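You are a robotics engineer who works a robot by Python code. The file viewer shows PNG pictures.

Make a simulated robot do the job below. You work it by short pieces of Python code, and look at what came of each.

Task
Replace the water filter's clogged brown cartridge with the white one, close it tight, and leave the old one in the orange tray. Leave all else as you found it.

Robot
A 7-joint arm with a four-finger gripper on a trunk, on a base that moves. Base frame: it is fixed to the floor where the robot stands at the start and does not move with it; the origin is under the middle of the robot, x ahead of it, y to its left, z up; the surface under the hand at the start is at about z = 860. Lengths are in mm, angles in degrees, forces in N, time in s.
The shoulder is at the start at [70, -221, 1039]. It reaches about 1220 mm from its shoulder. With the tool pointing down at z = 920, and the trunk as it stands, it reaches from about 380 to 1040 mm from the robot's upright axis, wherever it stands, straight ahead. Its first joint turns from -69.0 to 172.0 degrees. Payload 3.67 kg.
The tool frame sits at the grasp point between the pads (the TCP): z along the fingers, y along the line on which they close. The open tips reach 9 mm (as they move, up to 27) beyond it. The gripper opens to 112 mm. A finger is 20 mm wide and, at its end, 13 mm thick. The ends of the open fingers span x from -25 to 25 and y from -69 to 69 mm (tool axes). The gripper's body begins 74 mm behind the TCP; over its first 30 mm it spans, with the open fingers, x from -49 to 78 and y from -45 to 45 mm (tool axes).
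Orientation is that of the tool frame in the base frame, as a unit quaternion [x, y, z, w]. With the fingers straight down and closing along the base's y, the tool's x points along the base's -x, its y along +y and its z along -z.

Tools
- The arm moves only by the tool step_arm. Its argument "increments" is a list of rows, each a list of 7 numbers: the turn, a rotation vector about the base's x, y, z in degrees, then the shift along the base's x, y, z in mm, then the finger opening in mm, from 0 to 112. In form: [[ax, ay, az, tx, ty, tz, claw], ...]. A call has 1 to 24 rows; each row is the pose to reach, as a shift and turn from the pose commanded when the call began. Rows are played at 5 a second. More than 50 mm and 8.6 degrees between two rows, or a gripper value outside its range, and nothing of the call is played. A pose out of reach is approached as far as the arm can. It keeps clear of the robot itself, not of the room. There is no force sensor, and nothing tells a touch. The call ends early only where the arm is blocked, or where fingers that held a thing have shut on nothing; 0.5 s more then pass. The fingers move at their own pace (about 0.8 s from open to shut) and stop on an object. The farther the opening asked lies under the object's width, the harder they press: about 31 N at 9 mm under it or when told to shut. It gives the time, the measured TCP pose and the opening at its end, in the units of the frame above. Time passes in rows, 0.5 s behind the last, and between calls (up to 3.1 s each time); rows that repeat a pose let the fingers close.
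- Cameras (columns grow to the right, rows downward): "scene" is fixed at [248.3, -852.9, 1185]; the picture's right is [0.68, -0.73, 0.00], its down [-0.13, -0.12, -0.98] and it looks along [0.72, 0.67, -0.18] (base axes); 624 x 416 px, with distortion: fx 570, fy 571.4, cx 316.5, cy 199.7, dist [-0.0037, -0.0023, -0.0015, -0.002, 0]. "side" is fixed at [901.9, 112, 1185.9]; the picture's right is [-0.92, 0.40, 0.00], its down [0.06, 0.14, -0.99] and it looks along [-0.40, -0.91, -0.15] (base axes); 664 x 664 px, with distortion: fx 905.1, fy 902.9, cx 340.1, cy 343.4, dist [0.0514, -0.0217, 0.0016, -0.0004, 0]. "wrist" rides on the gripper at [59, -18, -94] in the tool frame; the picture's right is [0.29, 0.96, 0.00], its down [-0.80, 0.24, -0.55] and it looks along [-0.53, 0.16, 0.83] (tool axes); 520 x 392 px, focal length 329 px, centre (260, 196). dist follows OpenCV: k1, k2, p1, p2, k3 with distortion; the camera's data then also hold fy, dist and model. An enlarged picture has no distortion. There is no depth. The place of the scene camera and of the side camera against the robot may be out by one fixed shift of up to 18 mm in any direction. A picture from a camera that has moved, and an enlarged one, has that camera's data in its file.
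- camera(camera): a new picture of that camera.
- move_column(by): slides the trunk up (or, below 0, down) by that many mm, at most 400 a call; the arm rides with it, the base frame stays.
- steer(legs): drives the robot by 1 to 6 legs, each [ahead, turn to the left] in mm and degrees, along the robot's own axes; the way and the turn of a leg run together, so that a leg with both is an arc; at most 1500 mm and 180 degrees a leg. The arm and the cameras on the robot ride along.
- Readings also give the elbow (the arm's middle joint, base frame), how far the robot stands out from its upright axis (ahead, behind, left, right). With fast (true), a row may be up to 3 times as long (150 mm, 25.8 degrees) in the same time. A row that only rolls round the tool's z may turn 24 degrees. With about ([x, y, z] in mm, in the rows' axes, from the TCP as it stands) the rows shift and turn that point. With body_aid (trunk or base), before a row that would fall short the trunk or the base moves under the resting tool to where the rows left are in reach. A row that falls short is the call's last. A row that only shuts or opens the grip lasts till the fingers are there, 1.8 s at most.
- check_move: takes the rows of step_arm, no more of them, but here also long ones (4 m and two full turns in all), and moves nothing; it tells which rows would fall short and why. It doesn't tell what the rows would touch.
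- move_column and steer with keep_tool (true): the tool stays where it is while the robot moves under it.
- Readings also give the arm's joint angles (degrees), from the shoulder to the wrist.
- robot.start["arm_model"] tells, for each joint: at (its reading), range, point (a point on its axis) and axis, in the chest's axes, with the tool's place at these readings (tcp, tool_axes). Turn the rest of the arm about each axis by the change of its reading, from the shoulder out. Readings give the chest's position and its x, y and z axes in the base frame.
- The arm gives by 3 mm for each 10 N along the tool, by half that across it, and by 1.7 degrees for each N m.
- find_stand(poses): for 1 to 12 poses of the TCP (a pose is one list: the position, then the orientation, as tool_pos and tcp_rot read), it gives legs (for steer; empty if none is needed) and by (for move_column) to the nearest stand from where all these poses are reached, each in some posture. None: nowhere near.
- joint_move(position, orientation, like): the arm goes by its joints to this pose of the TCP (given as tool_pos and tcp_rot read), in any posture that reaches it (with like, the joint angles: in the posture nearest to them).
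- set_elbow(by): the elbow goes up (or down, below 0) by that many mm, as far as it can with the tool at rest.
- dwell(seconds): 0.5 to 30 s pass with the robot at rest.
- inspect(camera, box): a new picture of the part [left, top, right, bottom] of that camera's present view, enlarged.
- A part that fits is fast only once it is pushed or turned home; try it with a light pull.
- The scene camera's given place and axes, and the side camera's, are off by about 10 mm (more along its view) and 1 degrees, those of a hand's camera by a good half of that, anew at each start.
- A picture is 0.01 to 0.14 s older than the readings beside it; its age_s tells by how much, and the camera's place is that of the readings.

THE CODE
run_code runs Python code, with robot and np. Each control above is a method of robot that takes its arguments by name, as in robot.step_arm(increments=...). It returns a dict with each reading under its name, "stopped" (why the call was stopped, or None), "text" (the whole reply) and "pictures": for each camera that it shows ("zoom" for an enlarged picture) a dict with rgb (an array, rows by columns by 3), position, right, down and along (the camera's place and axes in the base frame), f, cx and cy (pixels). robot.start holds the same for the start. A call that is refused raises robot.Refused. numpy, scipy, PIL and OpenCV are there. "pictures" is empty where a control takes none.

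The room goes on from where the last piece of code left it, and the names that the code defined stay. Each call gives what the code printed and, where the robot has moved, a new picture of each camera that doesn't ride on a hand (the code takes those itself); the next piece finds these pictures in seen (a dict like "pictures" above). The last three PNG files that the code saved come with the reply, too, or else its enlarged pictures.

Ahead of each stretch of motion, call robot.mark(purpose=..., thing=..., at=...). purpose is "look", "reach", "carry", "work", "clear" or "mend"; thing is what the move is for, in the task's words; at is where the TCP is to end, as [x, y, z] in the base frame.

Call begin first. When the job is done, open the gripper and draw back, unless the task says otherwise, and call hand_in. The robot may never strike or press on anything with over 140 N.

Request:
begin()

```text
The code runs in /workdir/runs/start0.
time: 0.0
tool_pos: [623.9, -300.0, 1108.0]
tcp_rot: [0.0, 1.0, 0.0, 0.0]
opening: 112.2
joint angles: [169.4, -2.4, -10.8, 110.6, 5.0, -59.3, -12.8]
elbow: [204.0, -206.3, 1542.2]
trunk travel left (down, up): [-487.0, 353.0]
robot x, y, heading: [1.0, -0.0, -0.0]
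stands out: [683.0, 280.0, 300.0, 377.0]
chest position: [-0.1, 0.6, 1038.6]
chest axes: [[1.0, 0.0, -0.0001], [0.0, 1.0, 0.0003], [0.0001, -0.0003, 1.0]]
at 0 s; pictures: scene, side
```

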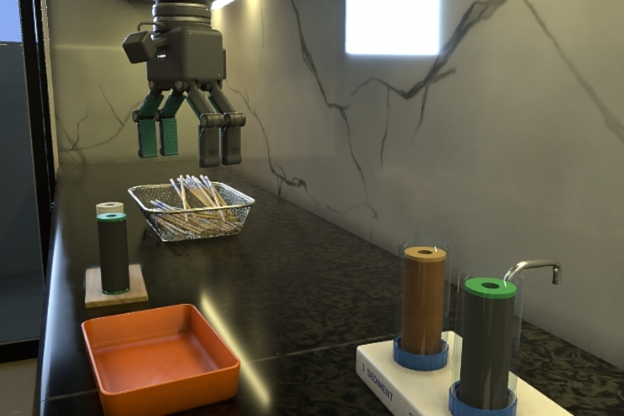

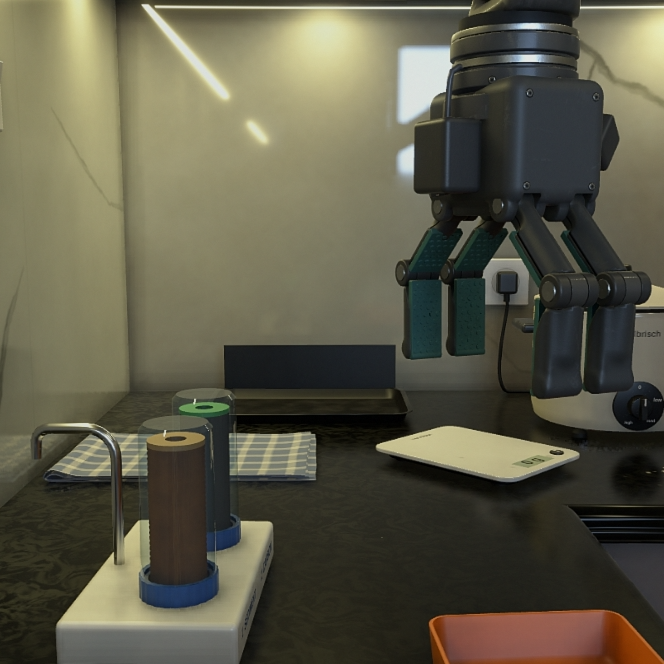

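```python
from PIL import Image
import json
print(robot.start.keys())
print(robot.start['arm_model'])
print(robot.start['text'])
def save(p,name,scale=1):
    im=Image.fromarray(np.asarray(p['rgb']).astype(np.uint8))
    if scale!=1: im=im.resize((int(im.width*scale),int(im.height*scale)),Image.LANCZOS)
    im.save(name)
def cam(p): return {k:v for k,v in p.items() if k!='rgb'}
a=robot.inspect(camera='scene',box=[340,220,600,416]); za=a['pictures']['zoom']; save(za,'a.png'); print(cam(za), za['rgb'].shape)
b=robot.inspect(camera='side',box=[20,370,310,664]); zb=b['pictures']['zoom']; save(zb,'b.png'); print(cam(zb), zb['rgb'].shape)
c=robot.camera(camera='wrist'); w0=c['pictures']['wrist']; save(w0,'c.png',2); print(cam(w0))
```

```text
dict_keys(['stopped', 'text', 'time', 'tool_pos', 'tcp_rot', 'opening', 'joint angles', 'elbow', 'trunk travel left (down, up)', 'robot x, y, heading', 'stands out', 'chest position', 'chest axes', 'pictures', 'arm_model'])
{'at': [169.35, -2.35, -10.77, 110.64, 4.95, -59.31, -12.79], 'range': [[-66.0, 170.0], [-23.0, 147.0], [-147.0, 147.0], [2.0, 144.0], [-164.0, 164.0], [-115.0, 115.0], [-172.0, 172.0]], 'point': [[69.9, -135.9, 0.1], [69.9, -221.2, 0.2], [98.6, -214.7, 153.3], [201.1, -206.5, 504.4], [348.9, -236.6, 457.6], [623.0, -298.4, 291.5], [623.1, -298.4, 236.5]], 'axis': [[0.0, -1.0, 0.0003], [0.9828, -0.0001, -0.1846], [0.1845, 0.0413, 0.982], [0.1762, 0.9815, -0.0744], [0.8398, -0.1893, -0.5088], [-0.2198, -0.9755, 0.0001], [0.0018, -0.0005, -1.0]], 'slides': [False, False, False, False, False, False, False], 'tcp': [623.4, -298.5, 70.0], 'tool_axes': [[-1.0, -0.0017, -0.0018], [-0.0017, 1.0, -0.0005], [0.0018, -0.0005, -1.0]]}
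time: 0.0
tool_pos: [623.9, -300.0, 1108.0]
tcp_rot: [0.0, 1.0, 0.0, 0.0]
opening: 112.2
joint angles: [169.4, -2.4, -10.8, 110.6, 5.0, -59.3, -12.8]
elbow: [204.0, -206.3, 1542.2]
trunk travel left (down, up): [-487.0, 353.0]
robot x, y, heading: [1.0, -0.0, -0.0]
stands out: [683.0, 280.0, 300.0, 377.0]
chest position: [-0.1, 0.6, 1038.6]
chest axes: [[1.0, 0.0, -0.0001], [0.0, 1.0, 0.0003], [0.0001, -0.0003, 1.0]]
{'position': array([ 248.3, -852.9, 1185. ]), 'right': array([ 0.6793, -0.7339,  0.    ]), 'down': array([-0.1293, -0.1197, -0.9843]), 'along': array([ 0.7224,  0.6686, -0.1762]), 'f': 1198.2, 'cx': -12.8, 'cy': -42.7, 'age_s': 0.049} (414, 624, 3)
{'position': array([ 901.9,  112. , 1185.9]), 'right': array([-0.9157,  0.4018,  0.    ]), 'down': array([ 0.0603,  0.1375, -0.9887]), 'along': array([-0.3973, -0.9053, -0.1502]), 'f': 2054.4, 'cx': 726.6, 'cy': -60.0, 'age_s': 0.071} (664, 664, 3)
{'position': array([ 563.4, -316.2, 1202.7]), 'right': array([-2.897e-01,  9.571e-01,  2.000e-04]), 'down': array([0.7965, 0.2409, 0.5545]), 'along': array([ 0.5307,  0.1609, -0.8322]), 'f': 329.0, 'cx': 260.0, 'cy': 196.0, 'age_s': 0.033}
at 0 s; pictures: a.png, b.png, c.png
```

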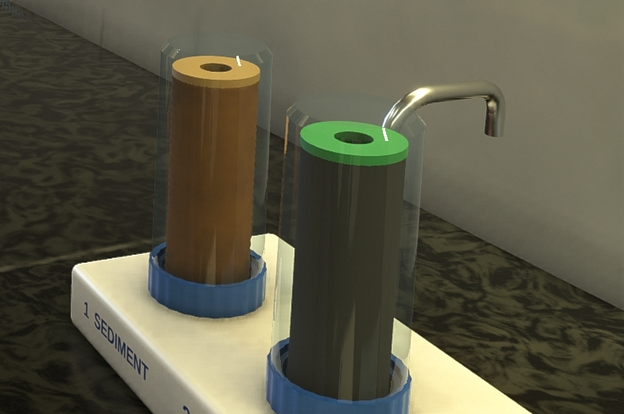

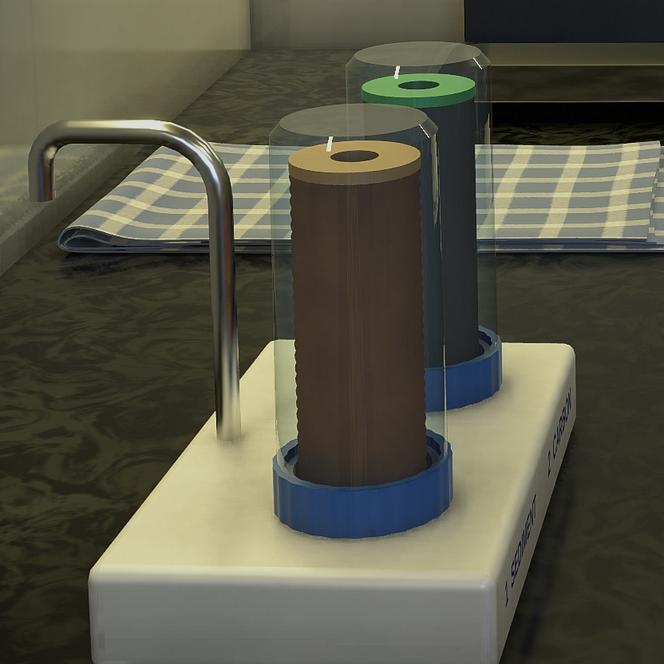

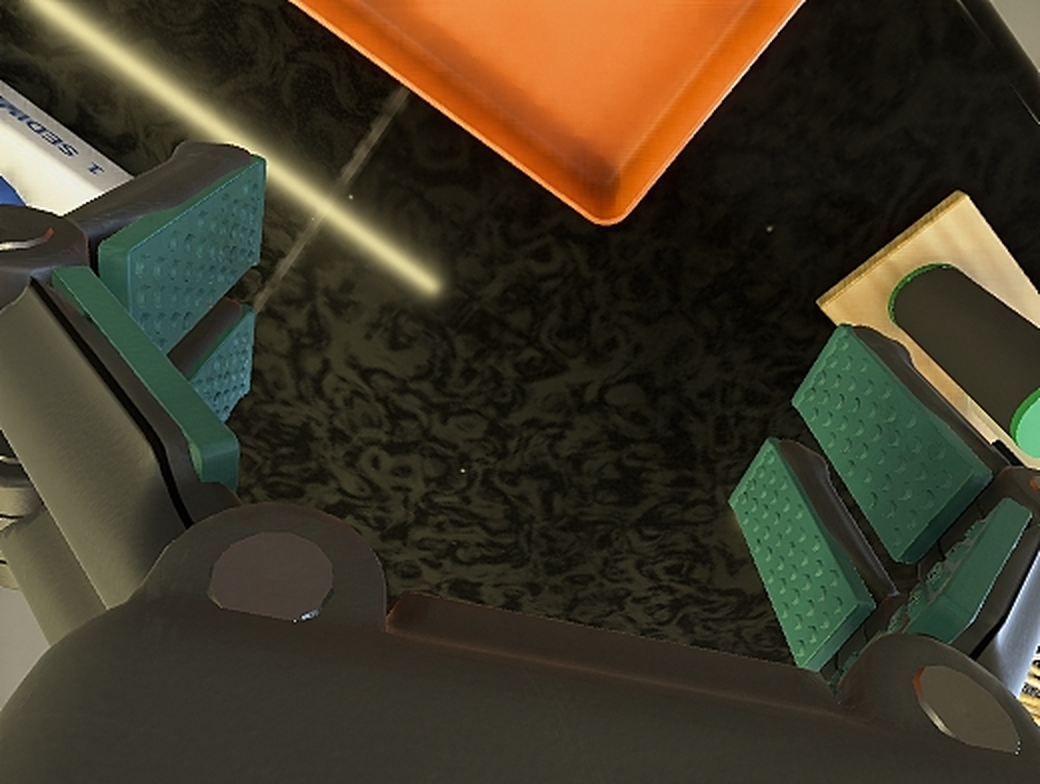

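```python
a=robot.inspect(camera='scene',box=[60,190,190,320]); za=a['pictures']['zoom']; save(za,'a.png',2); print(cam(za), za['rgb'].shape)
b=robot.inspect(camera='side',box=[125,510,245,630]); zb=b['pictures']['zoom']; save(zb,'b.png',1.5); print(cam(zb), zb['rgb'].shape)
c=robot.inspect(camera='scene',box=[375,310,479,380]); zc=c['pictures']['zoom']; save(zc,'c.png',1.5); print(cam(zc), zc['rgb'].shape)
print({k:cam(v) for k,v in robot.start['pictures'].items()})
```

```text
{'position': array([ 248.3, -852.9, 1185. ]), 'right': array([ 0.6793, -0.7339,  0.    ]), 'down': array([-0.1293, -0.1197, -0.9843]), 'along': array([ 0.7224,  0.6686, -0.1762]), 'f': 1816.6, 'cx': 921.5, 'cy': 30.6, 'age_s': 0.049} (414, 624, 3)
{'position': array([ 901.9,  112. , 1185.9]), 'right': array([-0.9157,  0.4018,  0.    ]), 'down': array([ 0.0603,  0.1375, -0.9887]), 'along': array([-0.3973, -0.9053, -0.1502]), 'f': 5029.2, 'cx': 1188.8, 'cy': -922.0, 'age_s': 0.071} (664, 664, 3)
{'position': array([ 248.3, -852.9, 1185. ]), 'right': array([ 0.6793, -0.7339,  0.    ]), 'down': array([-0.1293, -0.1197, -0.9843]), 'along': array([ 0.7224,  0.6686, -0.1762]), 'f': 3352.1, 'cx': -340.2, 'cy': -648.0, 'age_s': 0.049} (414, 624, 3)
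{'scene': {'position': array([ 248.3, -852.9, 1185. ]), 'right': array([ 0.6793, -0.7339,  0.    ]), 'down': array([-0.1293, -0.1197, -0.9843]), 'along': array([ 0.7224,  0.6686, -0.1762]), 'f': 570.0, 'cx': 316.5, 'cy': 199.7, 'fy': 571.4, 'dist': array([-0.0037, -0.0023, -0.0015, -0.002 ,  0.    ]), 'model': 'radial', 'age_s': 0.049}, 'wrist': {'position': array([ 563.4, -316.2, 1202.7]), 'right': array([-2.897e-01,  9.571e-01,  2.000e-04]), 'down': array([0.7965, 0.2409, 0.5545]), 'along': array([ 0.5307,  0.1609, -0.8322]), 'f': 329.0, 'cx': 260.0, 'cy': 196.0, 'age_s': 0.033}, 'side': {'position': array([ 901.9,  112. , 1185.9]), 'right': array([-0.9157,  0.4018,  0.    ]), 'down': array([ 0.0603,  0.1375, -0.9887]), 'along': array([-0.3973, -0.9053, -0.1502]), 'f': 905.1, 'cx': 340.1, 'cy': 343.4, 'fy': 902.9, 'dist': array([ 0.0514, -0.0217,  0.0016, -0.0004,  0.    ]), 'model': 'radial', 'age_s': 0.071}}
at 0 s; pictures: a.png, b.png, c.png
```

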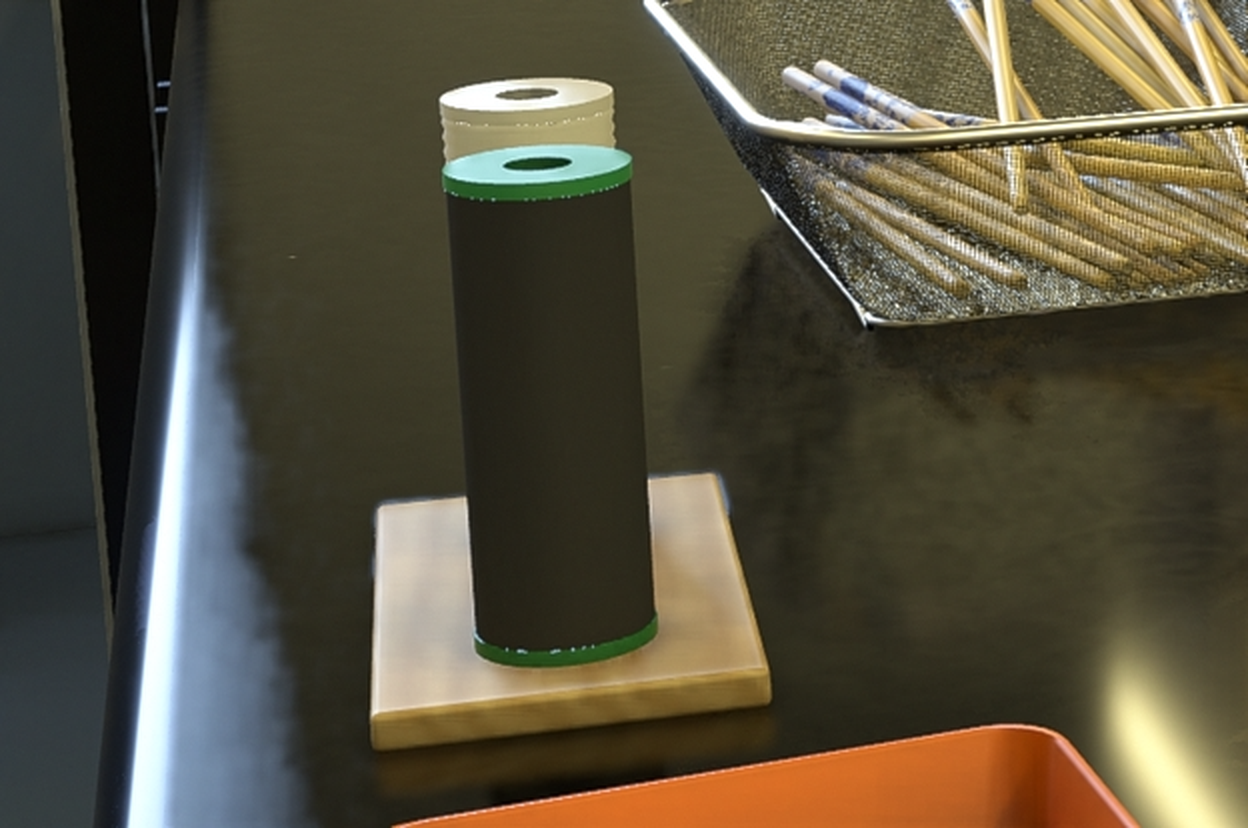

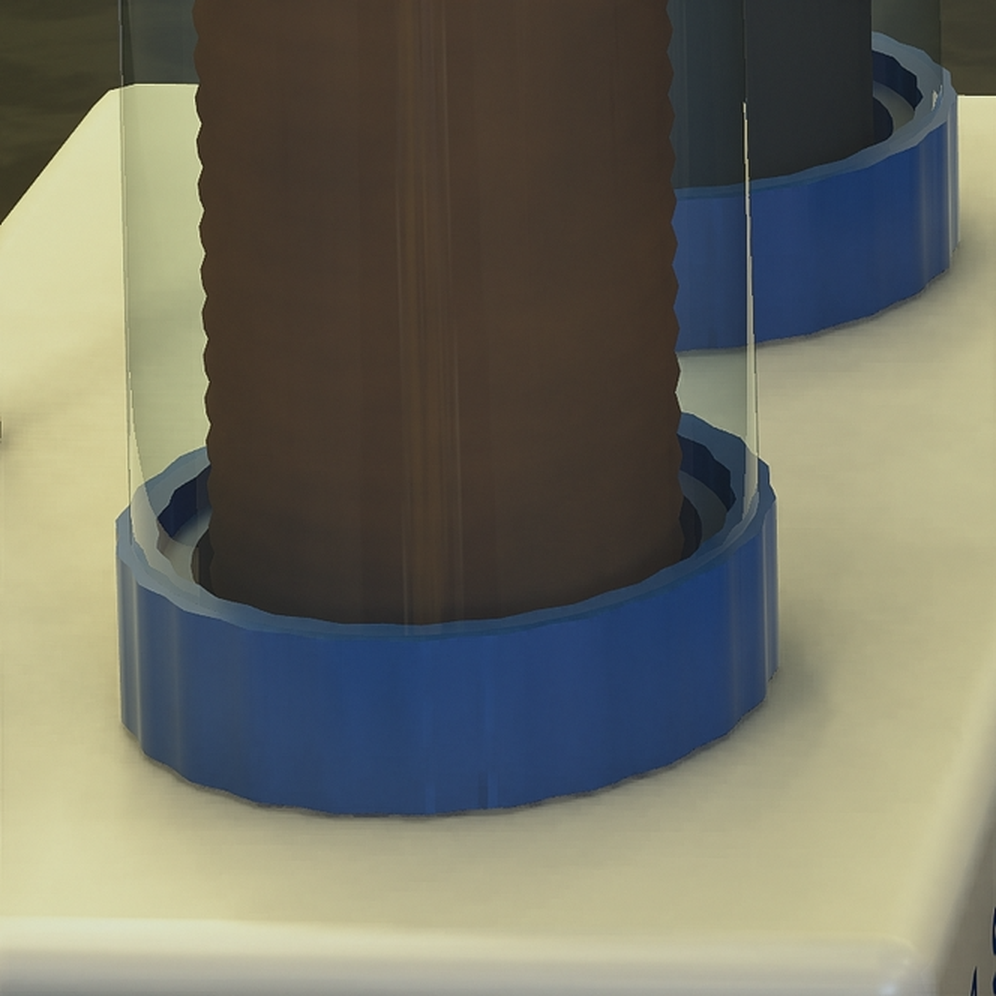

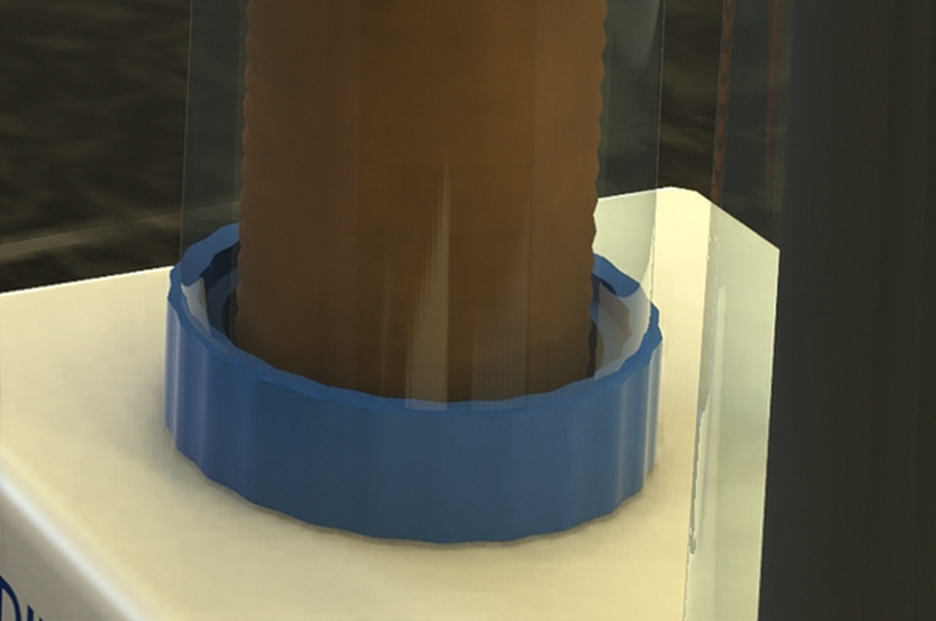

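```python
import cv2
from scipy.spatial.transform import Rotation as Rot
S0=robot.start['pictures']
def ray(p,u,v):
    fx=p['f']; fy=p.get('fy',fx)
    if 'dist' in p and p['dist'] is not None:
        K=np.array([[fx,0,p['cx']],[0,fy,p['cy']],[0,0,1.]])
        x,y=cv2.undistortPoints(np.array([[[u,v]]],float),K,np.array(p['dist'],float))[0,0]
    else:
        x=(u-p['cx'])/fx; y=(v-p['cy'])/fy
    d=np.array(p['right'])*x+np.array(p['down'])*y+np.array(p['along'])
    return np.array(p['position'],float), d/np.linalg.norm(d)
def tri(*rays):
    A=np.zeros((3,3));b=np.zeros(3)
    for o,d in rays:
        M=np.eye(3)-np.outer(d,d);A+=M;b+=M@o
    x=np.linalg.solve(A,b)
    return x,[float(np.linalg.norm(np.cross(x-o,d))) for o,d in rays]
def onz(r,z):
    o,d=r; return o+d*(z-o[2])/d[2]
def proj(p,X):
    X=np.atleast_2d(np.array(X,float))-np.array(p['position'])
    x=X@np.array(p['right']);y=X@np.array(p['down']);z=X@np.array(p['along'])
    x=x/z;y=y/z
    if p.get('dist') is not None:
        k1,k2,p1,p2,k3=p['dist'];r2=x*x+y*y;s=1+k1*r2+k2*r2*r2+k3*r2**3
        x,y=x*s+2*p1*x*y+p2*(r2+2*x*x), y*s+p1*(r2+2*y*y)+2*p2*x*y
    return np.c_[p['f']*x+p['cx'],p.get('fy',p['f'])*y+p['cy']]
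def zc_(base,f,cx,cy):
    d={k:base[k] for k in('position','right','down','along')};d.update(f=f,cx=cx,cy=cy);return d
A=zc_(S0['scene'],1198.2,-12.8,-42.7);B=zc_(S0['side'],2054.4,726.6,-60)
np.set_printoptions(precision=1,suppress=True)
for n,pa,pb in [('brown',(216,67.5),(355,156)),('green',(354,137),(418.5,84.5)),('tip',(494,135),(41,199)),('corner front-left',(75,266),(497,577)),('corner rear-left',(272,234),(92,568))]:
    print(n,tri(ray(A,*pa),ray(B,*pb)))
a=robot.inspect(camera='scene',box=[110,60,270,180]); za=a['pictures']['zoom']; save(za,'a.png',2); print(cam(za), za['rgb'].shape)
b=robot.inspect(camera='side',box=[385,160,664,420]); zb=b['pictures']['zoom']; save(zb,'b.png',1.5); print(cam(zb), zb['rgb'].shape)
c=robot.inspect(camera='scene',box=[60,280,264,416]); zc=c['pictures']['zoom']; save(zc,'c.png',1.5); print(cam(zc), zc['rgb'].shape)
```

```text
brown (array([ 752.7, -538.8, 1019.4]), [5.645709734911946, 5.645709734911931])
green (array([ 704. , -637.2, 1018.1]), [4.891350611564873, 4.891350611564895])
tip (array([ 841.5, -646.9,  986.8]), [5.207034514404152, 5.2070345144043415])
corner front-left (array([ 730.6, -466. ,  899.3]), [5.516479609795612, 5.516479609795591])
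corner rear-left (array([ 843.1, -524.5,  898.9]), [5.098153437736178, 5.098153437736049])
{'position': array([ 248.3, -852.9, 1185. ]), 'right': array([ 0.7, -0.7,  0. ]), 'down': array([-0.1, -0.1, -1. ]), 'along': array([ 0.7,  0.7, -0.2]), 'f': 1971.8, 'cx': 748.7, 'cy': 481.3, 'age_s': 0.049} (414, 624, 3)
{'position': array([ 901.9,  112. , 1185.9]), 'right': array([-0.9,  0.4,  0. ]), 'down': array([ 0.1,  0.1, -1. ]), 'along': array([-0.4, -0.9, -0.2]), 'f': 2168.0, 'cx': -107.6, 'cy': 459.9, 'age_s': 0.071} (664, 664, 3)
{'position': array([ 248.3, -852.9, 1185. ]), 'right': array([ 0.7, -0.7,  0. ]), 'down': array([-0.1, -0.1, -1. ]), 'along': array([ 0.7,  0.7, -0.2]), 'f': 1732.7, 'cx': 781.0, 'cy': -243.6, 'age_s': 0.049} (414, 624, 3)
at 0 s; pictures: a.png, b.png, c.png
```

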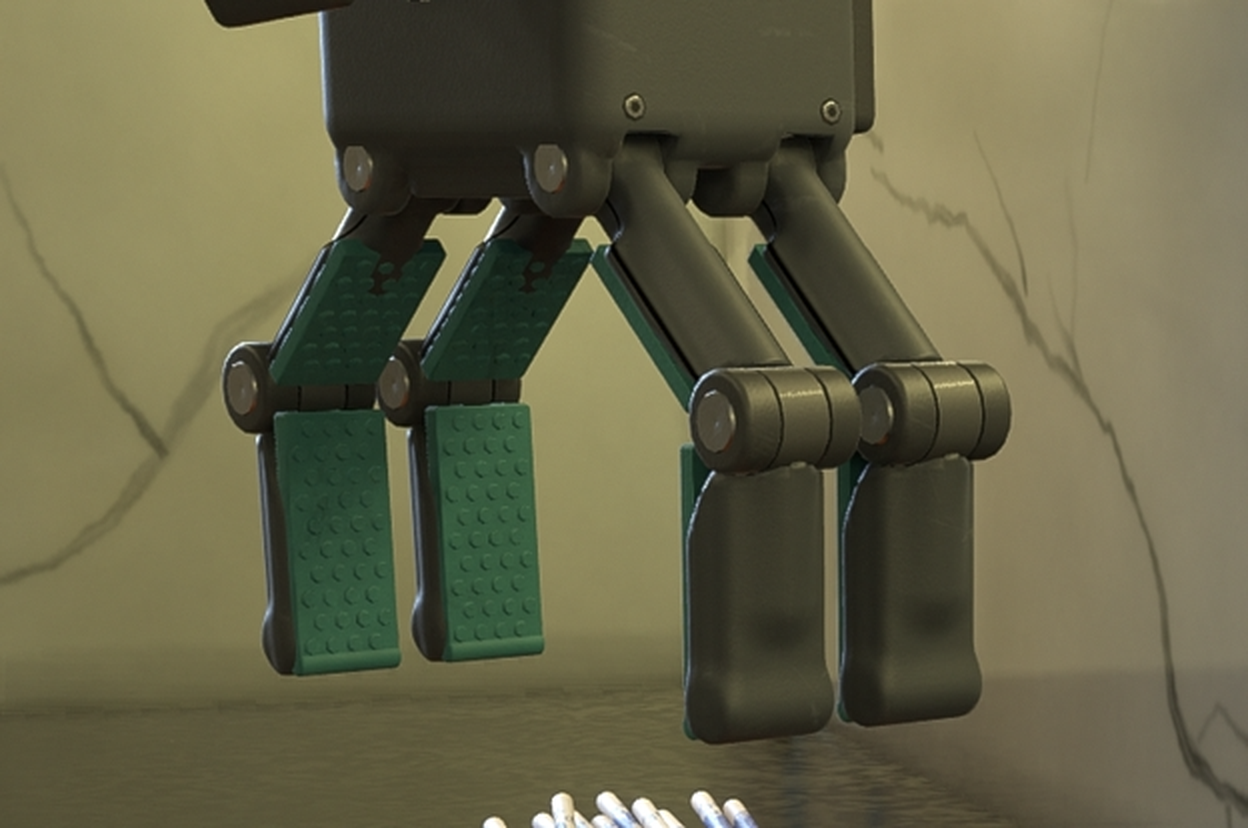

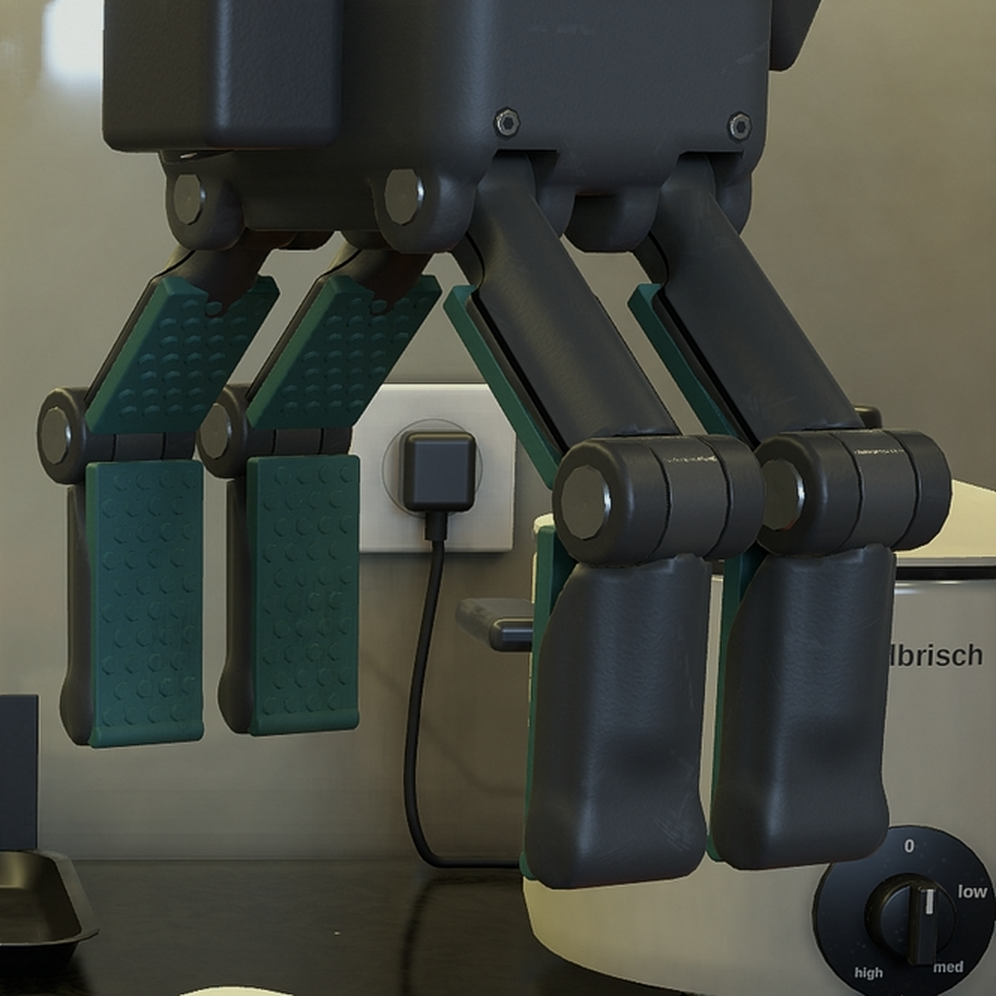

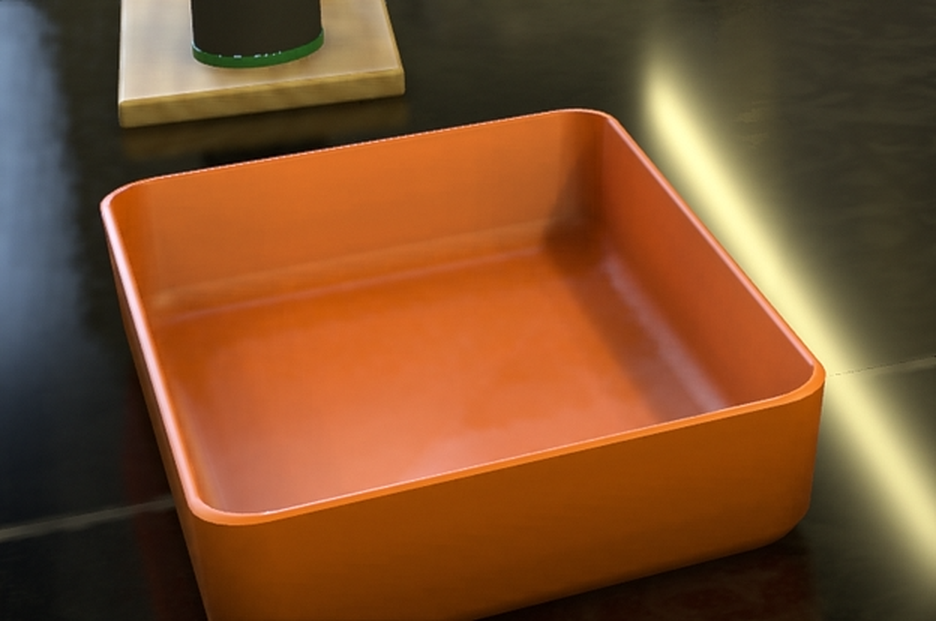

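```python
A2=zc_(S0['scene'],1971.8*2,748.7*2+.5,481.3*2+.5);B2=zc_(S0['side'],2168*1.5,-107.6*1.5+.25,459.9*1.5+.25)
P0=np.array(robot.start['tool_pos']);R0=Rot.from_quat(robot.start['tcp_rot'])
def T(p,P=P0,R=R0): return P+R.apply(p)
for c_,n,l in [(A2,'scene',[((25,56,9),(298,674)),((5,56,9),(400,667)),((-5,56,9),(449,660)),((-25,56,9),(543,654)),((25,-56,9),(688,738)),((-5,-56,9),(841,720))]),
             (B2,'side',[((-25,-56,9),(93,747)),((-5,-56,9),(203,740)),((5,-56,9),(252,735)),((25,-56,9),(358,729)),((-25,56,9),(523,878)),((5,56,9),(709,860))])]:
    for p,uv in l:
        X=T(p); d=np.linalg.norm(X-c_['position'])
        print(n,p,proj(c_,X)[0],uv,(np.array(uv)-proj(c_,X)[0])*d/c_['f'])
W=zc_(S0['wrist'],329*2,520.5,392.5)
for p in [(25,56,9),(5,56,9),(-5,56,9),(-25,56,9),(25,-56,9),(5,-56,9),(-5,-56,9),(-25,-56,9)]:
    print(p,proj(W,T(p)))
print(R0.inv().apply(W['position']-P0))
np.set_printoptions(precision=4,suppress=True)
print([R0.inv().apply(W[k]) for k in('right','down','along')])
np.set_printoptions(precision=1,suppress=True)
a=robot.inspect(camera='wrist',box=[0,20,260,230]); wa=a['pictures']['zoom']; save(wa,'a.png',2); print(cam(wa), wa['rgb'].shape)
b=robot.inspect(camera='wrist',box=[290,80,520,290]); wb=b['pictures']['zoom']; save(wb,'b.png',2); print(cam(wb), wb['rgb'].shape)
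c=robot.inspect(camera='side',box=[415,480,664,664]); zc2=c['pictures']['zoom']; save(zc2,'c.png',1.5); print(cam(zc2), zc2['rgb'].shape)
```

```text
scene (25, 56, 9) [279.5 767.1] (298, 674) [  3.3 -16.7]
scene (5, 56, 9) [382.7 756.5] (400, 667) [  3.2 -16.3]
scene (-5, 56, 9) [432.7 751.3] (449, 660) [  3.  -16.7]
scene (-25, 56, 9) [529.6 741.3] (543, 654) [  2.5 -16.2]
scene (25, -56, 9) [667.3 830.7] (688, 738) [  3.2 -14.4]
scene (-5, -56, 9) [825.3 810.8] (841, 720) [  2.5 -14.5]
side (-25, -56, 9) [102.9 728.3] (93, 747) [-1.6  3.1]
side (-5, -56, 9) [208.3 720.6] (203, 740) [-0.9  3.3]
side (5, -56, 9) [259.9 716.8] (252, 735) [-1.3  3.1]
side (25, -56, 9) [360.8 709.3] (358, 729) [-0.5  3.4]
side (-25, 56, 9) [500.1 852.1] (523, 878) [3.1 3.5]
side (5, 56, 9) [682.1 834.6] (709, 860) [3.8 3.6]
(25, 56, 9) [[851.9 325.8]]
(5, 56, 9) [[794.3 413.7]]
(-5, 56, 9) [[769.  452.3]]
(-25, 56, 9) [[724. 521.]]
(25, -56, 9) [[198.  133.8]]
(5, -56, 9) [[194.4 254.8]]
(-5, -56, 9) [[192.9 306.9]]
(-25, -56, 9) [[190.2 397.8]]
[ 60.5 -16.2 -94.7]
[array([ 0.2897,  0.9571, -0.0002]), array([-0.7965,  0.2409, -0.5545]), array([-0.5307,  0.1609,  0.8322])]
{'position': array([ 563.4, -316.2, 1202.7]), 'right': array([-0.3,  1. ,  0. ]), 'down': array([0.8, 0.2, 0.6]), 'along': array([ 0.5,  0.2, -0.8]), 'f': 614.1, 'cx': 485.3, 'cy': 328.5, 'age_s': 0.033} (392, 520, 3)
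{'position': array([ 563.4, -316.2, 1202.7]), 'right': array([-0.3,  1. ,  0. ]), 'down': array([0.8, 0.2, 0.6]), 'along': array([ 0.5,  0.2, -0.8]), 'f': 614.1, 'cx': 34.7, 'cy': 216.5, 'age_s': 0.033} (392, 520, 3)
{'position': array([ 901.9,  112. , 1185.9]), 'right': array([-0.9,  0.4,  0. ]), 'down': array([ 0.1,  0.1, -1. ]), 'along': array([-0.4, -0.9, -0.2]), 'f': 2430.8, 'cx': -199.9, 'cy': -256.2, 'age_s': 0.071} (664, 664, 3)
at 0 s; pictures: a.png, b.png, c.png
```

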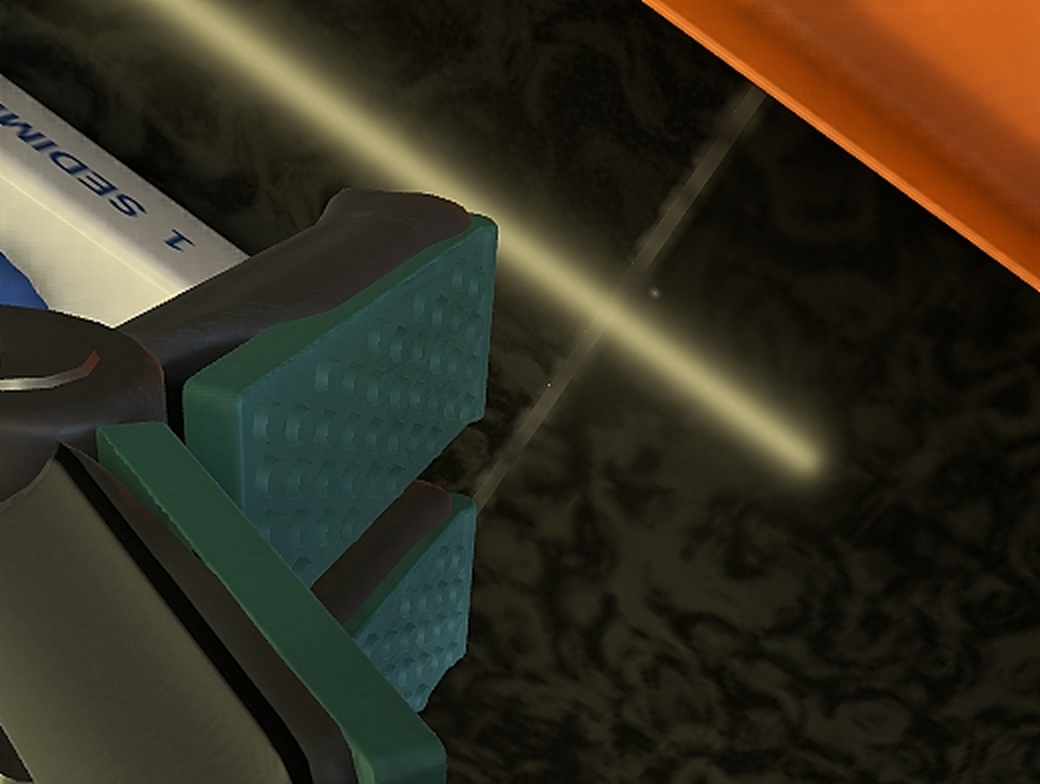

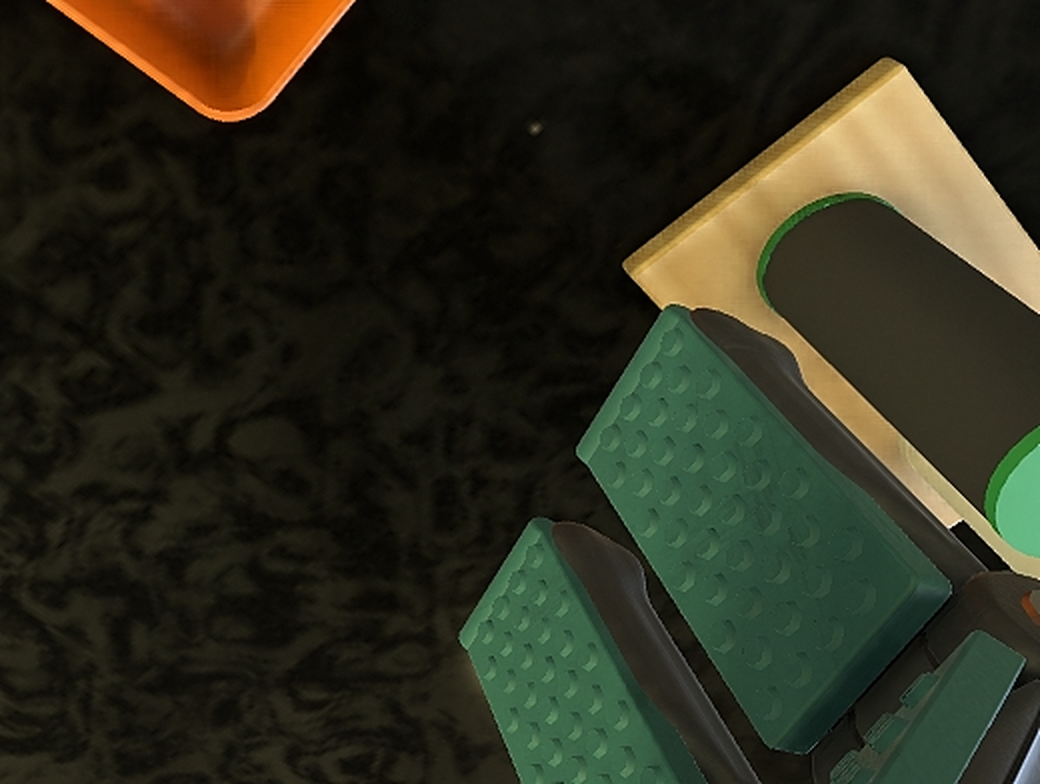

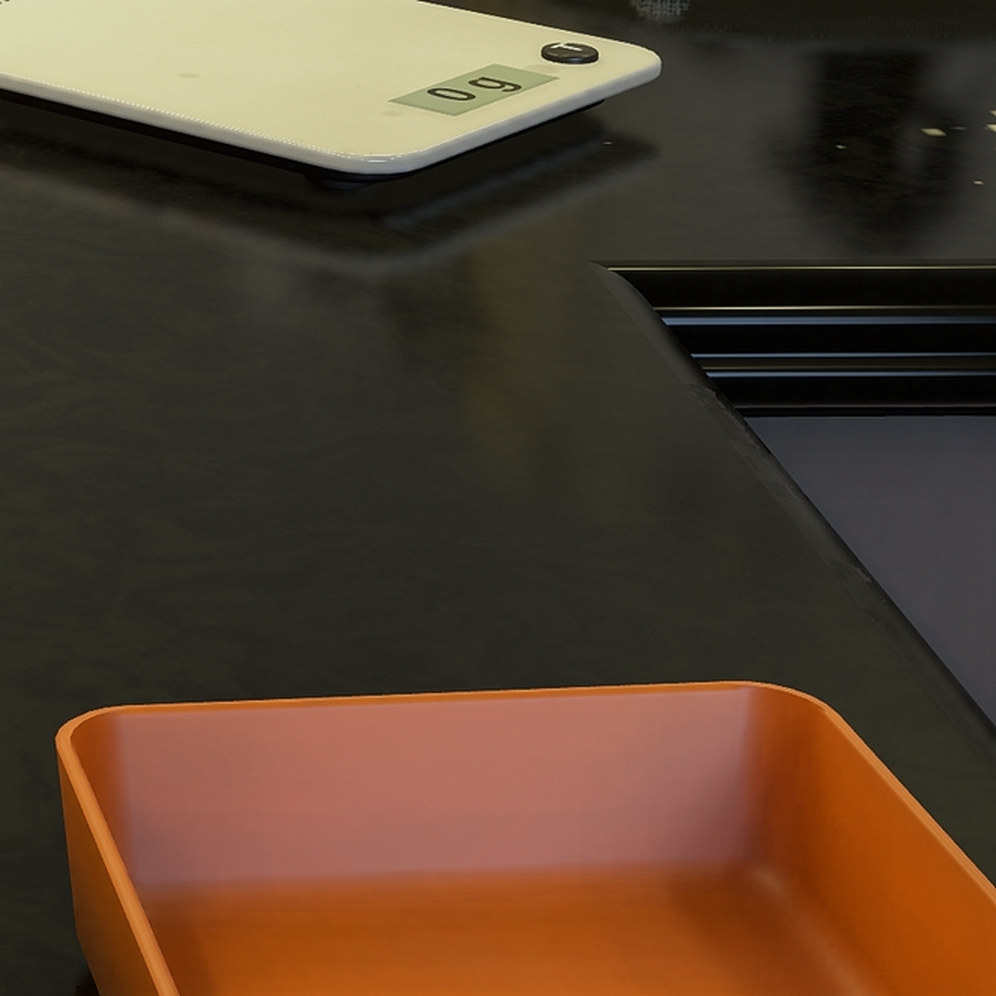

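```python
from scipy.optimize import least_squares
def sc(p,s):
    d=cam(p).copy();d['f']=p['f']*s;d['cx']=(p['cx']+.5)*s-.5;d['cy']=(p['cy']+.5)*s-.5
    if 'fy' in d: d['fy']=p['fy']*s
    return d
def nrm(p,u,v):
    o,d=ray(p,u,v); return np.array([d@p['right'],d@p['down']])/(d@p['along'])
def orth(M):
    U,_,Vt=np.linalg.svd(M);return U@Vt
def camR(p): return orth(np.c_[p['right'],p['down'],p['along']])
NOM={'scene':(np.array(S0['scene']['position']),camR(S0['scene'])),'side':(np.array(S0['side']['position']),camR(S0['side'])),
     'wrist':(R0.inv().apply(S0['wrist']['position']-P0),R0.inv().as_matrix()@camR(S0['wrist']))}
OBS=[] # (cam, name, normalized xy, pose, sigma)
TP={}  # tool points
def ob(camn,p,name,uv,pose=None,sig=0.0008): OBS.append((camn,name,nrm(p,*uv),pose,sig))
pose0=(P0,R0)
WA=sc(wa,2);WB=sc(wb,2)
for c_,n,l in [(A2,'scene',[((25,56,9),(298,674)),((5,56,9),(400,667)),((-5,56,9),(449,660)),((-25,56,9),(543,654)),((25,-56,9),(688,738)),((-5,-56,9),(841,720))]),
             (B2,'side',[((-25,-56,9),(93,747)),((-5,-56,9),(203,740)),((5,-56,9),(252,735)),((25,-56,9),(358,729)),((-25,56,9),(523,878)),((5,56,9),(709,860))]),
             (WA,'wrist',[((25,-56,9),(497,224)),((5,-56,9),(485,418)),((-5,-56,9),(476,501)),((-25,-56,9),(467,655))]),
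             (WB,'wrist',[((25,56,9),(667,304)),((5,56,9),(576,453)),((-5,56,9),(533,518)),((-25,56,9),(458,638))])]:
    for p,uv in l: ob(n,c_,('pad',)+p,uv,pose0,0.004 if n=='wrist' else 0.001)
for n,pa,pb in [('brown',(216,67.5),(355,156)),('green',(354,137),(418.5,84.5)),('tip',(494,135),(41,199))]:
    ob('scene',A,n,pa);ob('side',B,n,pb)
ob('scene',A,'one',(86.5,310),sig=.0015);ob('side',B,'one',(507,594),sig=.0015);ob('wrist',WA,'one',(178,241),pose0,.002)
SB=zc_(S0['scene'],1816.6*2,921.5*2+.5,30.6*2+.5)
ob('scene',SB,'boardL',(373,716));ob('wrist',WB,'boardL',(903,66),pose0,.002)
ob('scene',SB,'boardR',(769,669));ob('wrist',WB,'boardR',(632,275),pose0,.002)
ST=zc_(S0['scene'],1732.7*1.5,781*1.5+.25,-243.6*1.5+.25);SD=sc(zc2,1.5)
ob('scene',ST,'trayFR',(597,111),sig=.003);ob('wrist',WB,'trayFR',(235,119),pose0,.004)
ob('scene',ST,'trayNR',(817,386),sig=.003);ob('side',SD,'trayNR',(76,716),sig=.002)
ob('scene',ST,'trayNL',(211,517),sig=.003);ob('side',SD,'trayNL',(797,689),sig=.002)
CN=['scene','side','wrist']
def camPose(x,n,pose=None):
    i=CN.index(n)*6;o,R=NOM[n]
    o=o+R@x[i:i+3];R=R@Rot.from_rotvec(np.radians(x[i+3:i+6])).as_matrix()
    if n=='wrist': return pose[0]+pose[1].apply(o),pose[1].as_matrix()@R
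    return o+x[18:21],R
EXTRA=[]
def solve(verbose=True):
    global XC,WP
    names=sorted({o[1] for o in OBS if isinstance(o[1],str)})
    x0=np.zeros(25+3*len(names))
    for k,nm in enumerate(names):
        rs=[]
        for c,n,xy,pose,s in OBS:
            if n==nm:
                o,R=camPose(x0,c,pose);d=R@np.r_[xy,1];d/=np.linalg.norm(d)
                if nm.startswith('T:'): o=pose[1].inv().apply(o-pose[0]);d=pose[1].inv().apply(d)
                rs.append((o,d))
        x0[25+3*k:28+3*k]=tri(*rs)[0]
    def res(x):
        r=[]
        for c,n,xy,pose,s in OBS:
            if isinstance(n,str):
                k=names.index(n);X=x[25+3*k:28+3*k]
                if n.startswith('T:'): X=pose[0]+pose[1].apply(X)
            else:
                p=np.array(n[1:],float)
                p[0]+=np.sign(p[0])*(x[21] if abs(p[0])>10 else x[22]);p[1]+=np.sign(p[1])*x[23];p[2]+=x[24]
                X=pose[0]+pose[1].apply(p)
            o,R=camPose(x,c,pose);q=R.T@(X-o);r+=list((q[:2]/q[2]-xy)/s)
        r+=list(x[:25]/np.array([7,7,12,.7,.7,.7]*2+[4,4,8,.5,.5,.5]+[8,8,8]+[.5,.5,.5,.7]))
        W_={nm:x[25+3*k:28+3*k] for k,nm in enumerate(names)}
        for f in EXTRA: r+=list(np.atleast_1d(f(W_)))
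        return np.array(r)
    s=least_squares(res,x0,loss='soft_l1',f_scale=2);XC=s.x
    C=np.linalg.inv(s.jac.T@s.jac);sd=np.sqrt(np.diag(C))
    WP={nm:XC[25+3*k:28+3*k] for k,nm in enumerate(names)}
    if verbose:
        np.set_printoptions(precision=2,suppress=True)
        print(XC[:18].reshape(3,6),XC[18:25])
        np.set_printoptions(precision=1,suppress=True)
        for k,nm in enumerate(names): print(nm,WP[nm],sd[25+3*k:28+3*k])
        for o,r in zip(OBS,s.fun[:2*len(OBS)].reshape(-1,2)):
            if np.abs(r).max()>1.5: print('res',o[0],o[1],r)
EXTRA.append(lambda W:[(W['brown'][2]-W['green'][2])/.5,(W['boardL'][2]-W['boardR'][2])/.5,(W['trayFR'][2]-W['trayNR'][2])/.7,(W['trayNL'][2]-W['trayNR'][2])/.7])
solve()
def cray(n,p,u,v,pose=None):
    o,R=camPose(XC,n,pose);d=R@np.r_[nrm(p,u,v),1];return o,d/np.linalg.norm(d)
def cal(n,p,pose=None):
    o,R=camPose(XC,n,pose);d=cam(p).copy();d.update(position=o,right=R[:,0],down=R[:,1],along=R[:,2]);return d
```

```text
[[ -2.63   2.79   0.55  -0.71  -0.16  -0.34]
 [ -2.83  -1.41  17.43   0.36   0.75   0.01]
 [ -3.93   1.42 -14.78  -0.09  -0.5    0.32]] [-1.88 -5.46 -2.73 -0.16 -0.12  0.2   0.07]
boardL [594.1 -70.6 872.9] [1.5 3.  2.5]
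boardR [ 672.8 -109.1  872.9] [1.8 2.7 2.5]
brown [ 736.2 -552.6 1016.3] [1.5 2.8 1.4]
green [ 687.4 -648.9 1016.4] [1.6 3.5 1.5]
one [ 703.7 -501.2  881.9] [1.5 2.4 2.4]
tip [ 823.6 -657.1  985.1] [2.1 3.9 1.9]
trayFR [ 652.1 -250.8  902.4] [1.7 1.7 2.3]
trayNL [ 467.3 -384.3  902.6] [2.4 2.8 2.2]
trayNR [ 588.5 -428.   902.5] [2.  2.8 2.2]
at 0 s; pictures: none, as the robot has not moved
```

```python
def onplane(r,c):  # vertical plane through c facing the camera: lateral offset, z
    o,d=r;n=np.r_[(c-o)[:2],0];n/=np.linalg.norm(n);X=o+d*((c-o)@n)/(d@n);l=np.array([n[1],-n[0],0]);return np.array([(X-c)@l,X[2]])
c=WP['brown']
for n,uv in [('bowlL',(270,140)),('bowlR',(439,138)),('bowl top L',(277,122)),('bowl top R',(428,120)),('cartL',(288,158)),('cartR',(421,156)),('ringtopL',(273,462)),('ringtopR',(452,452)),('ringbotL',(275,508)),('ringbotR',(453,497))]:
    print(n,onplane(cray('side',B,*uv),c))
print('tap base',onz(cray('side',B,229,438),897),'tap top',onplane(cray('side',B,120,120),WP['tip']))
# spare
for z in (988,990,992,994): print(z,onz(cray('scene',SB,537,163),z),onz(cray('scene',SB,526,93),z))
print('dark bottom',onz(cray('scene',SB,475,648),872.9),onz(cray('scene',SB,658,630),872.9))
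print('board far',onz(cray('scene',SB,379,504),872.9),onz(cray('scene',SB,718,474),872.9))
print('board bottom',onplane(cray('scene',SB,373,750),WP['boardL']),onplane(cray('scene',SB,771,703),WP['boardR']))
print('trayFL',onz(cray('scene',ST,113,190),902.5))
print('basket',[onz(cray('scene',S0['scene'],*uv),862) for uv in [(163,241),(240,233)]])
print('wall',[onz(cray('scene',S0['scene'],*uv),862) for uv in [(300,207),(620,368)]],[onz(cray('side',S0['side'],*uv),862) for uv in [(0,508),(128,392)]])
print('edge',[onz(cray('scene',S0['scene'],*uv),862) for uv in [(45,400),(57,220)]])
AM=robot.start['arm_model']
def rowto(P,yaw,op,P_,yaw_): return [0,0,yaw-yaw_,*(np.array(P)-P_),op]
for yaw in (-120,-150,-170):
    r=robot.check_move(increments=[[0,0,yaw,112,-252,0,90]]);print(yaw,r['text'])
```

```text
bowlL [ -26.8 1022.7]
bowlR [  27.2 1021. ]
bowl top L [ -24.4 1028.5]
bowl top R [  23.7 1027.2]
cartL [ -21.3 1016.5]
cartR [  21.2 1015.2]
ringtopL [-29. 914.]
ringtopR [ 29.5 913.2]
ringbotL [-28.8 898. ]
ringbotR [ 29.6 897.3]
tap base [ 765.8 -629.2  897. ] tap top [  27.9 1011.9]
988 [657.9 -39.9 988. ] [697.7  42.3 988. ]
990 [653.6 -48.5 990. ] [693.   32.9 990. ]
992 [649.3 -57.  992. ] [688.3  23.5 992. ]
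994 [645.  -65.5 994. ] [683.5  14.2 994. ]
dark bottom [631.6 -45.2 872.9] [668.6 -65.4 872.9]
board far [667.4  80.6 872.9] [745.3  39.  872.9]
board bottom [ -0.4 864.6] [  0.2 864.4]
trayFL [ 530.  -207.   902.5]
basket [array([884.4, 185.5, 862. ]), array([1043.1,  122.2,  862. ])]
wall [array([1345.8,  230.6,  862. ]), array([ 940.2, -697.9,  862. ])] [array([ 836. , -931.5,  862. ]), array([  581.3, -1516. ,   862. ])]
edge [array([ 450.3, -281.5,  862. ]), array([812.4, 543.8, 862. ])]
-120 every row is in reach
-150 every row is in reach
-170 every row is in reach
at 0 s; pictures: scene, side
```

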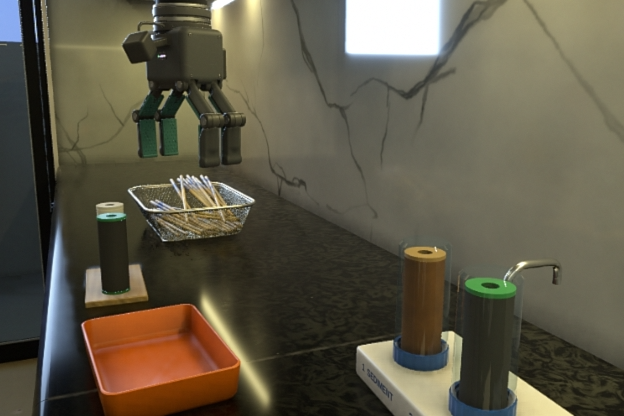

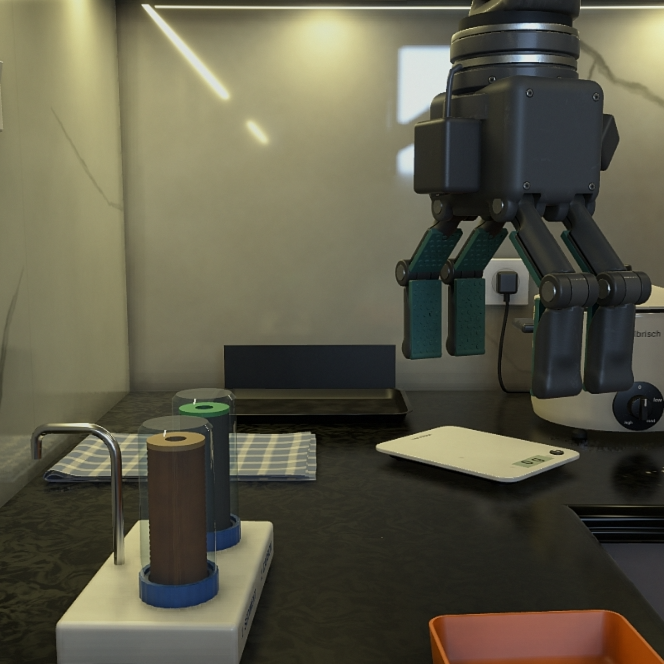

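```python
X,e=tri(cray('scene',ST,655,82),cray('wrist',WA,812,462,pose0));print(X,e,'real z',2*864-X[2])
nw=np.array([.916,-.4]);print('from wall',(np.array([940,-698])-X[:2])@nw)
a=robot.inspect(camera='scene',box=[0,0,312,208]); save(a['pictures']['zoom'],'a.png',1.5)
b=robot.inspect(camera='side',box=[0,0,400,400]); save(b['pictures']['zoom'],'b.png',1.2)
def fk(q,rd):
    Rm=np.eye(3);t=np.zeros(3);pts=[]
    for i in range(7):
        p=np.array(AM['point'][i]);a=np.array(AM['axis'][i]);a=a/np.linalg.norm(a)
        pts.append(Rm@p+t)
        Ri=Rot.from_rotvec(a*np.radians(q[i]-AM['at'][i])).as_matrix()
        t=Rm@(p-Ri@p)+t;Rm=Rm@Ri
    pts.append(Rm@np.array(AM['tcp'])+t)
    return np.array(pts)@np.array(rd['chest axes'])+np.array(rd['chest position'])
pts=fk(robot.start['joint angles'],robot.start);print(np.c_[pts,(np.array([940,-698])-pts[:,:2])@nw])
```

```text
[ 661.5 -312.9  939.8] [29.089828907733384, 29.089828907733327] real z 788.2097169635829
from wall 409.1719721395149
[[  69.8 -135.3 1038.7 1022.2]
 [  69.8 -220.6 1038.7  988.1]
 [  98.4 -214.  1191.8  964.5]
 [ 200.6 -205.6 1543.   874.2]
 [ 348.5 -235.8 1496.5  726.7]
 [ 622.8 -297.8 1330.8  450.6]
 [ 623.  -297.8 1275.8  450.5]
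 [ 623.6 -297.9 1109.3  449.9]]
at 0 s; pictures: a.png, b.png
```

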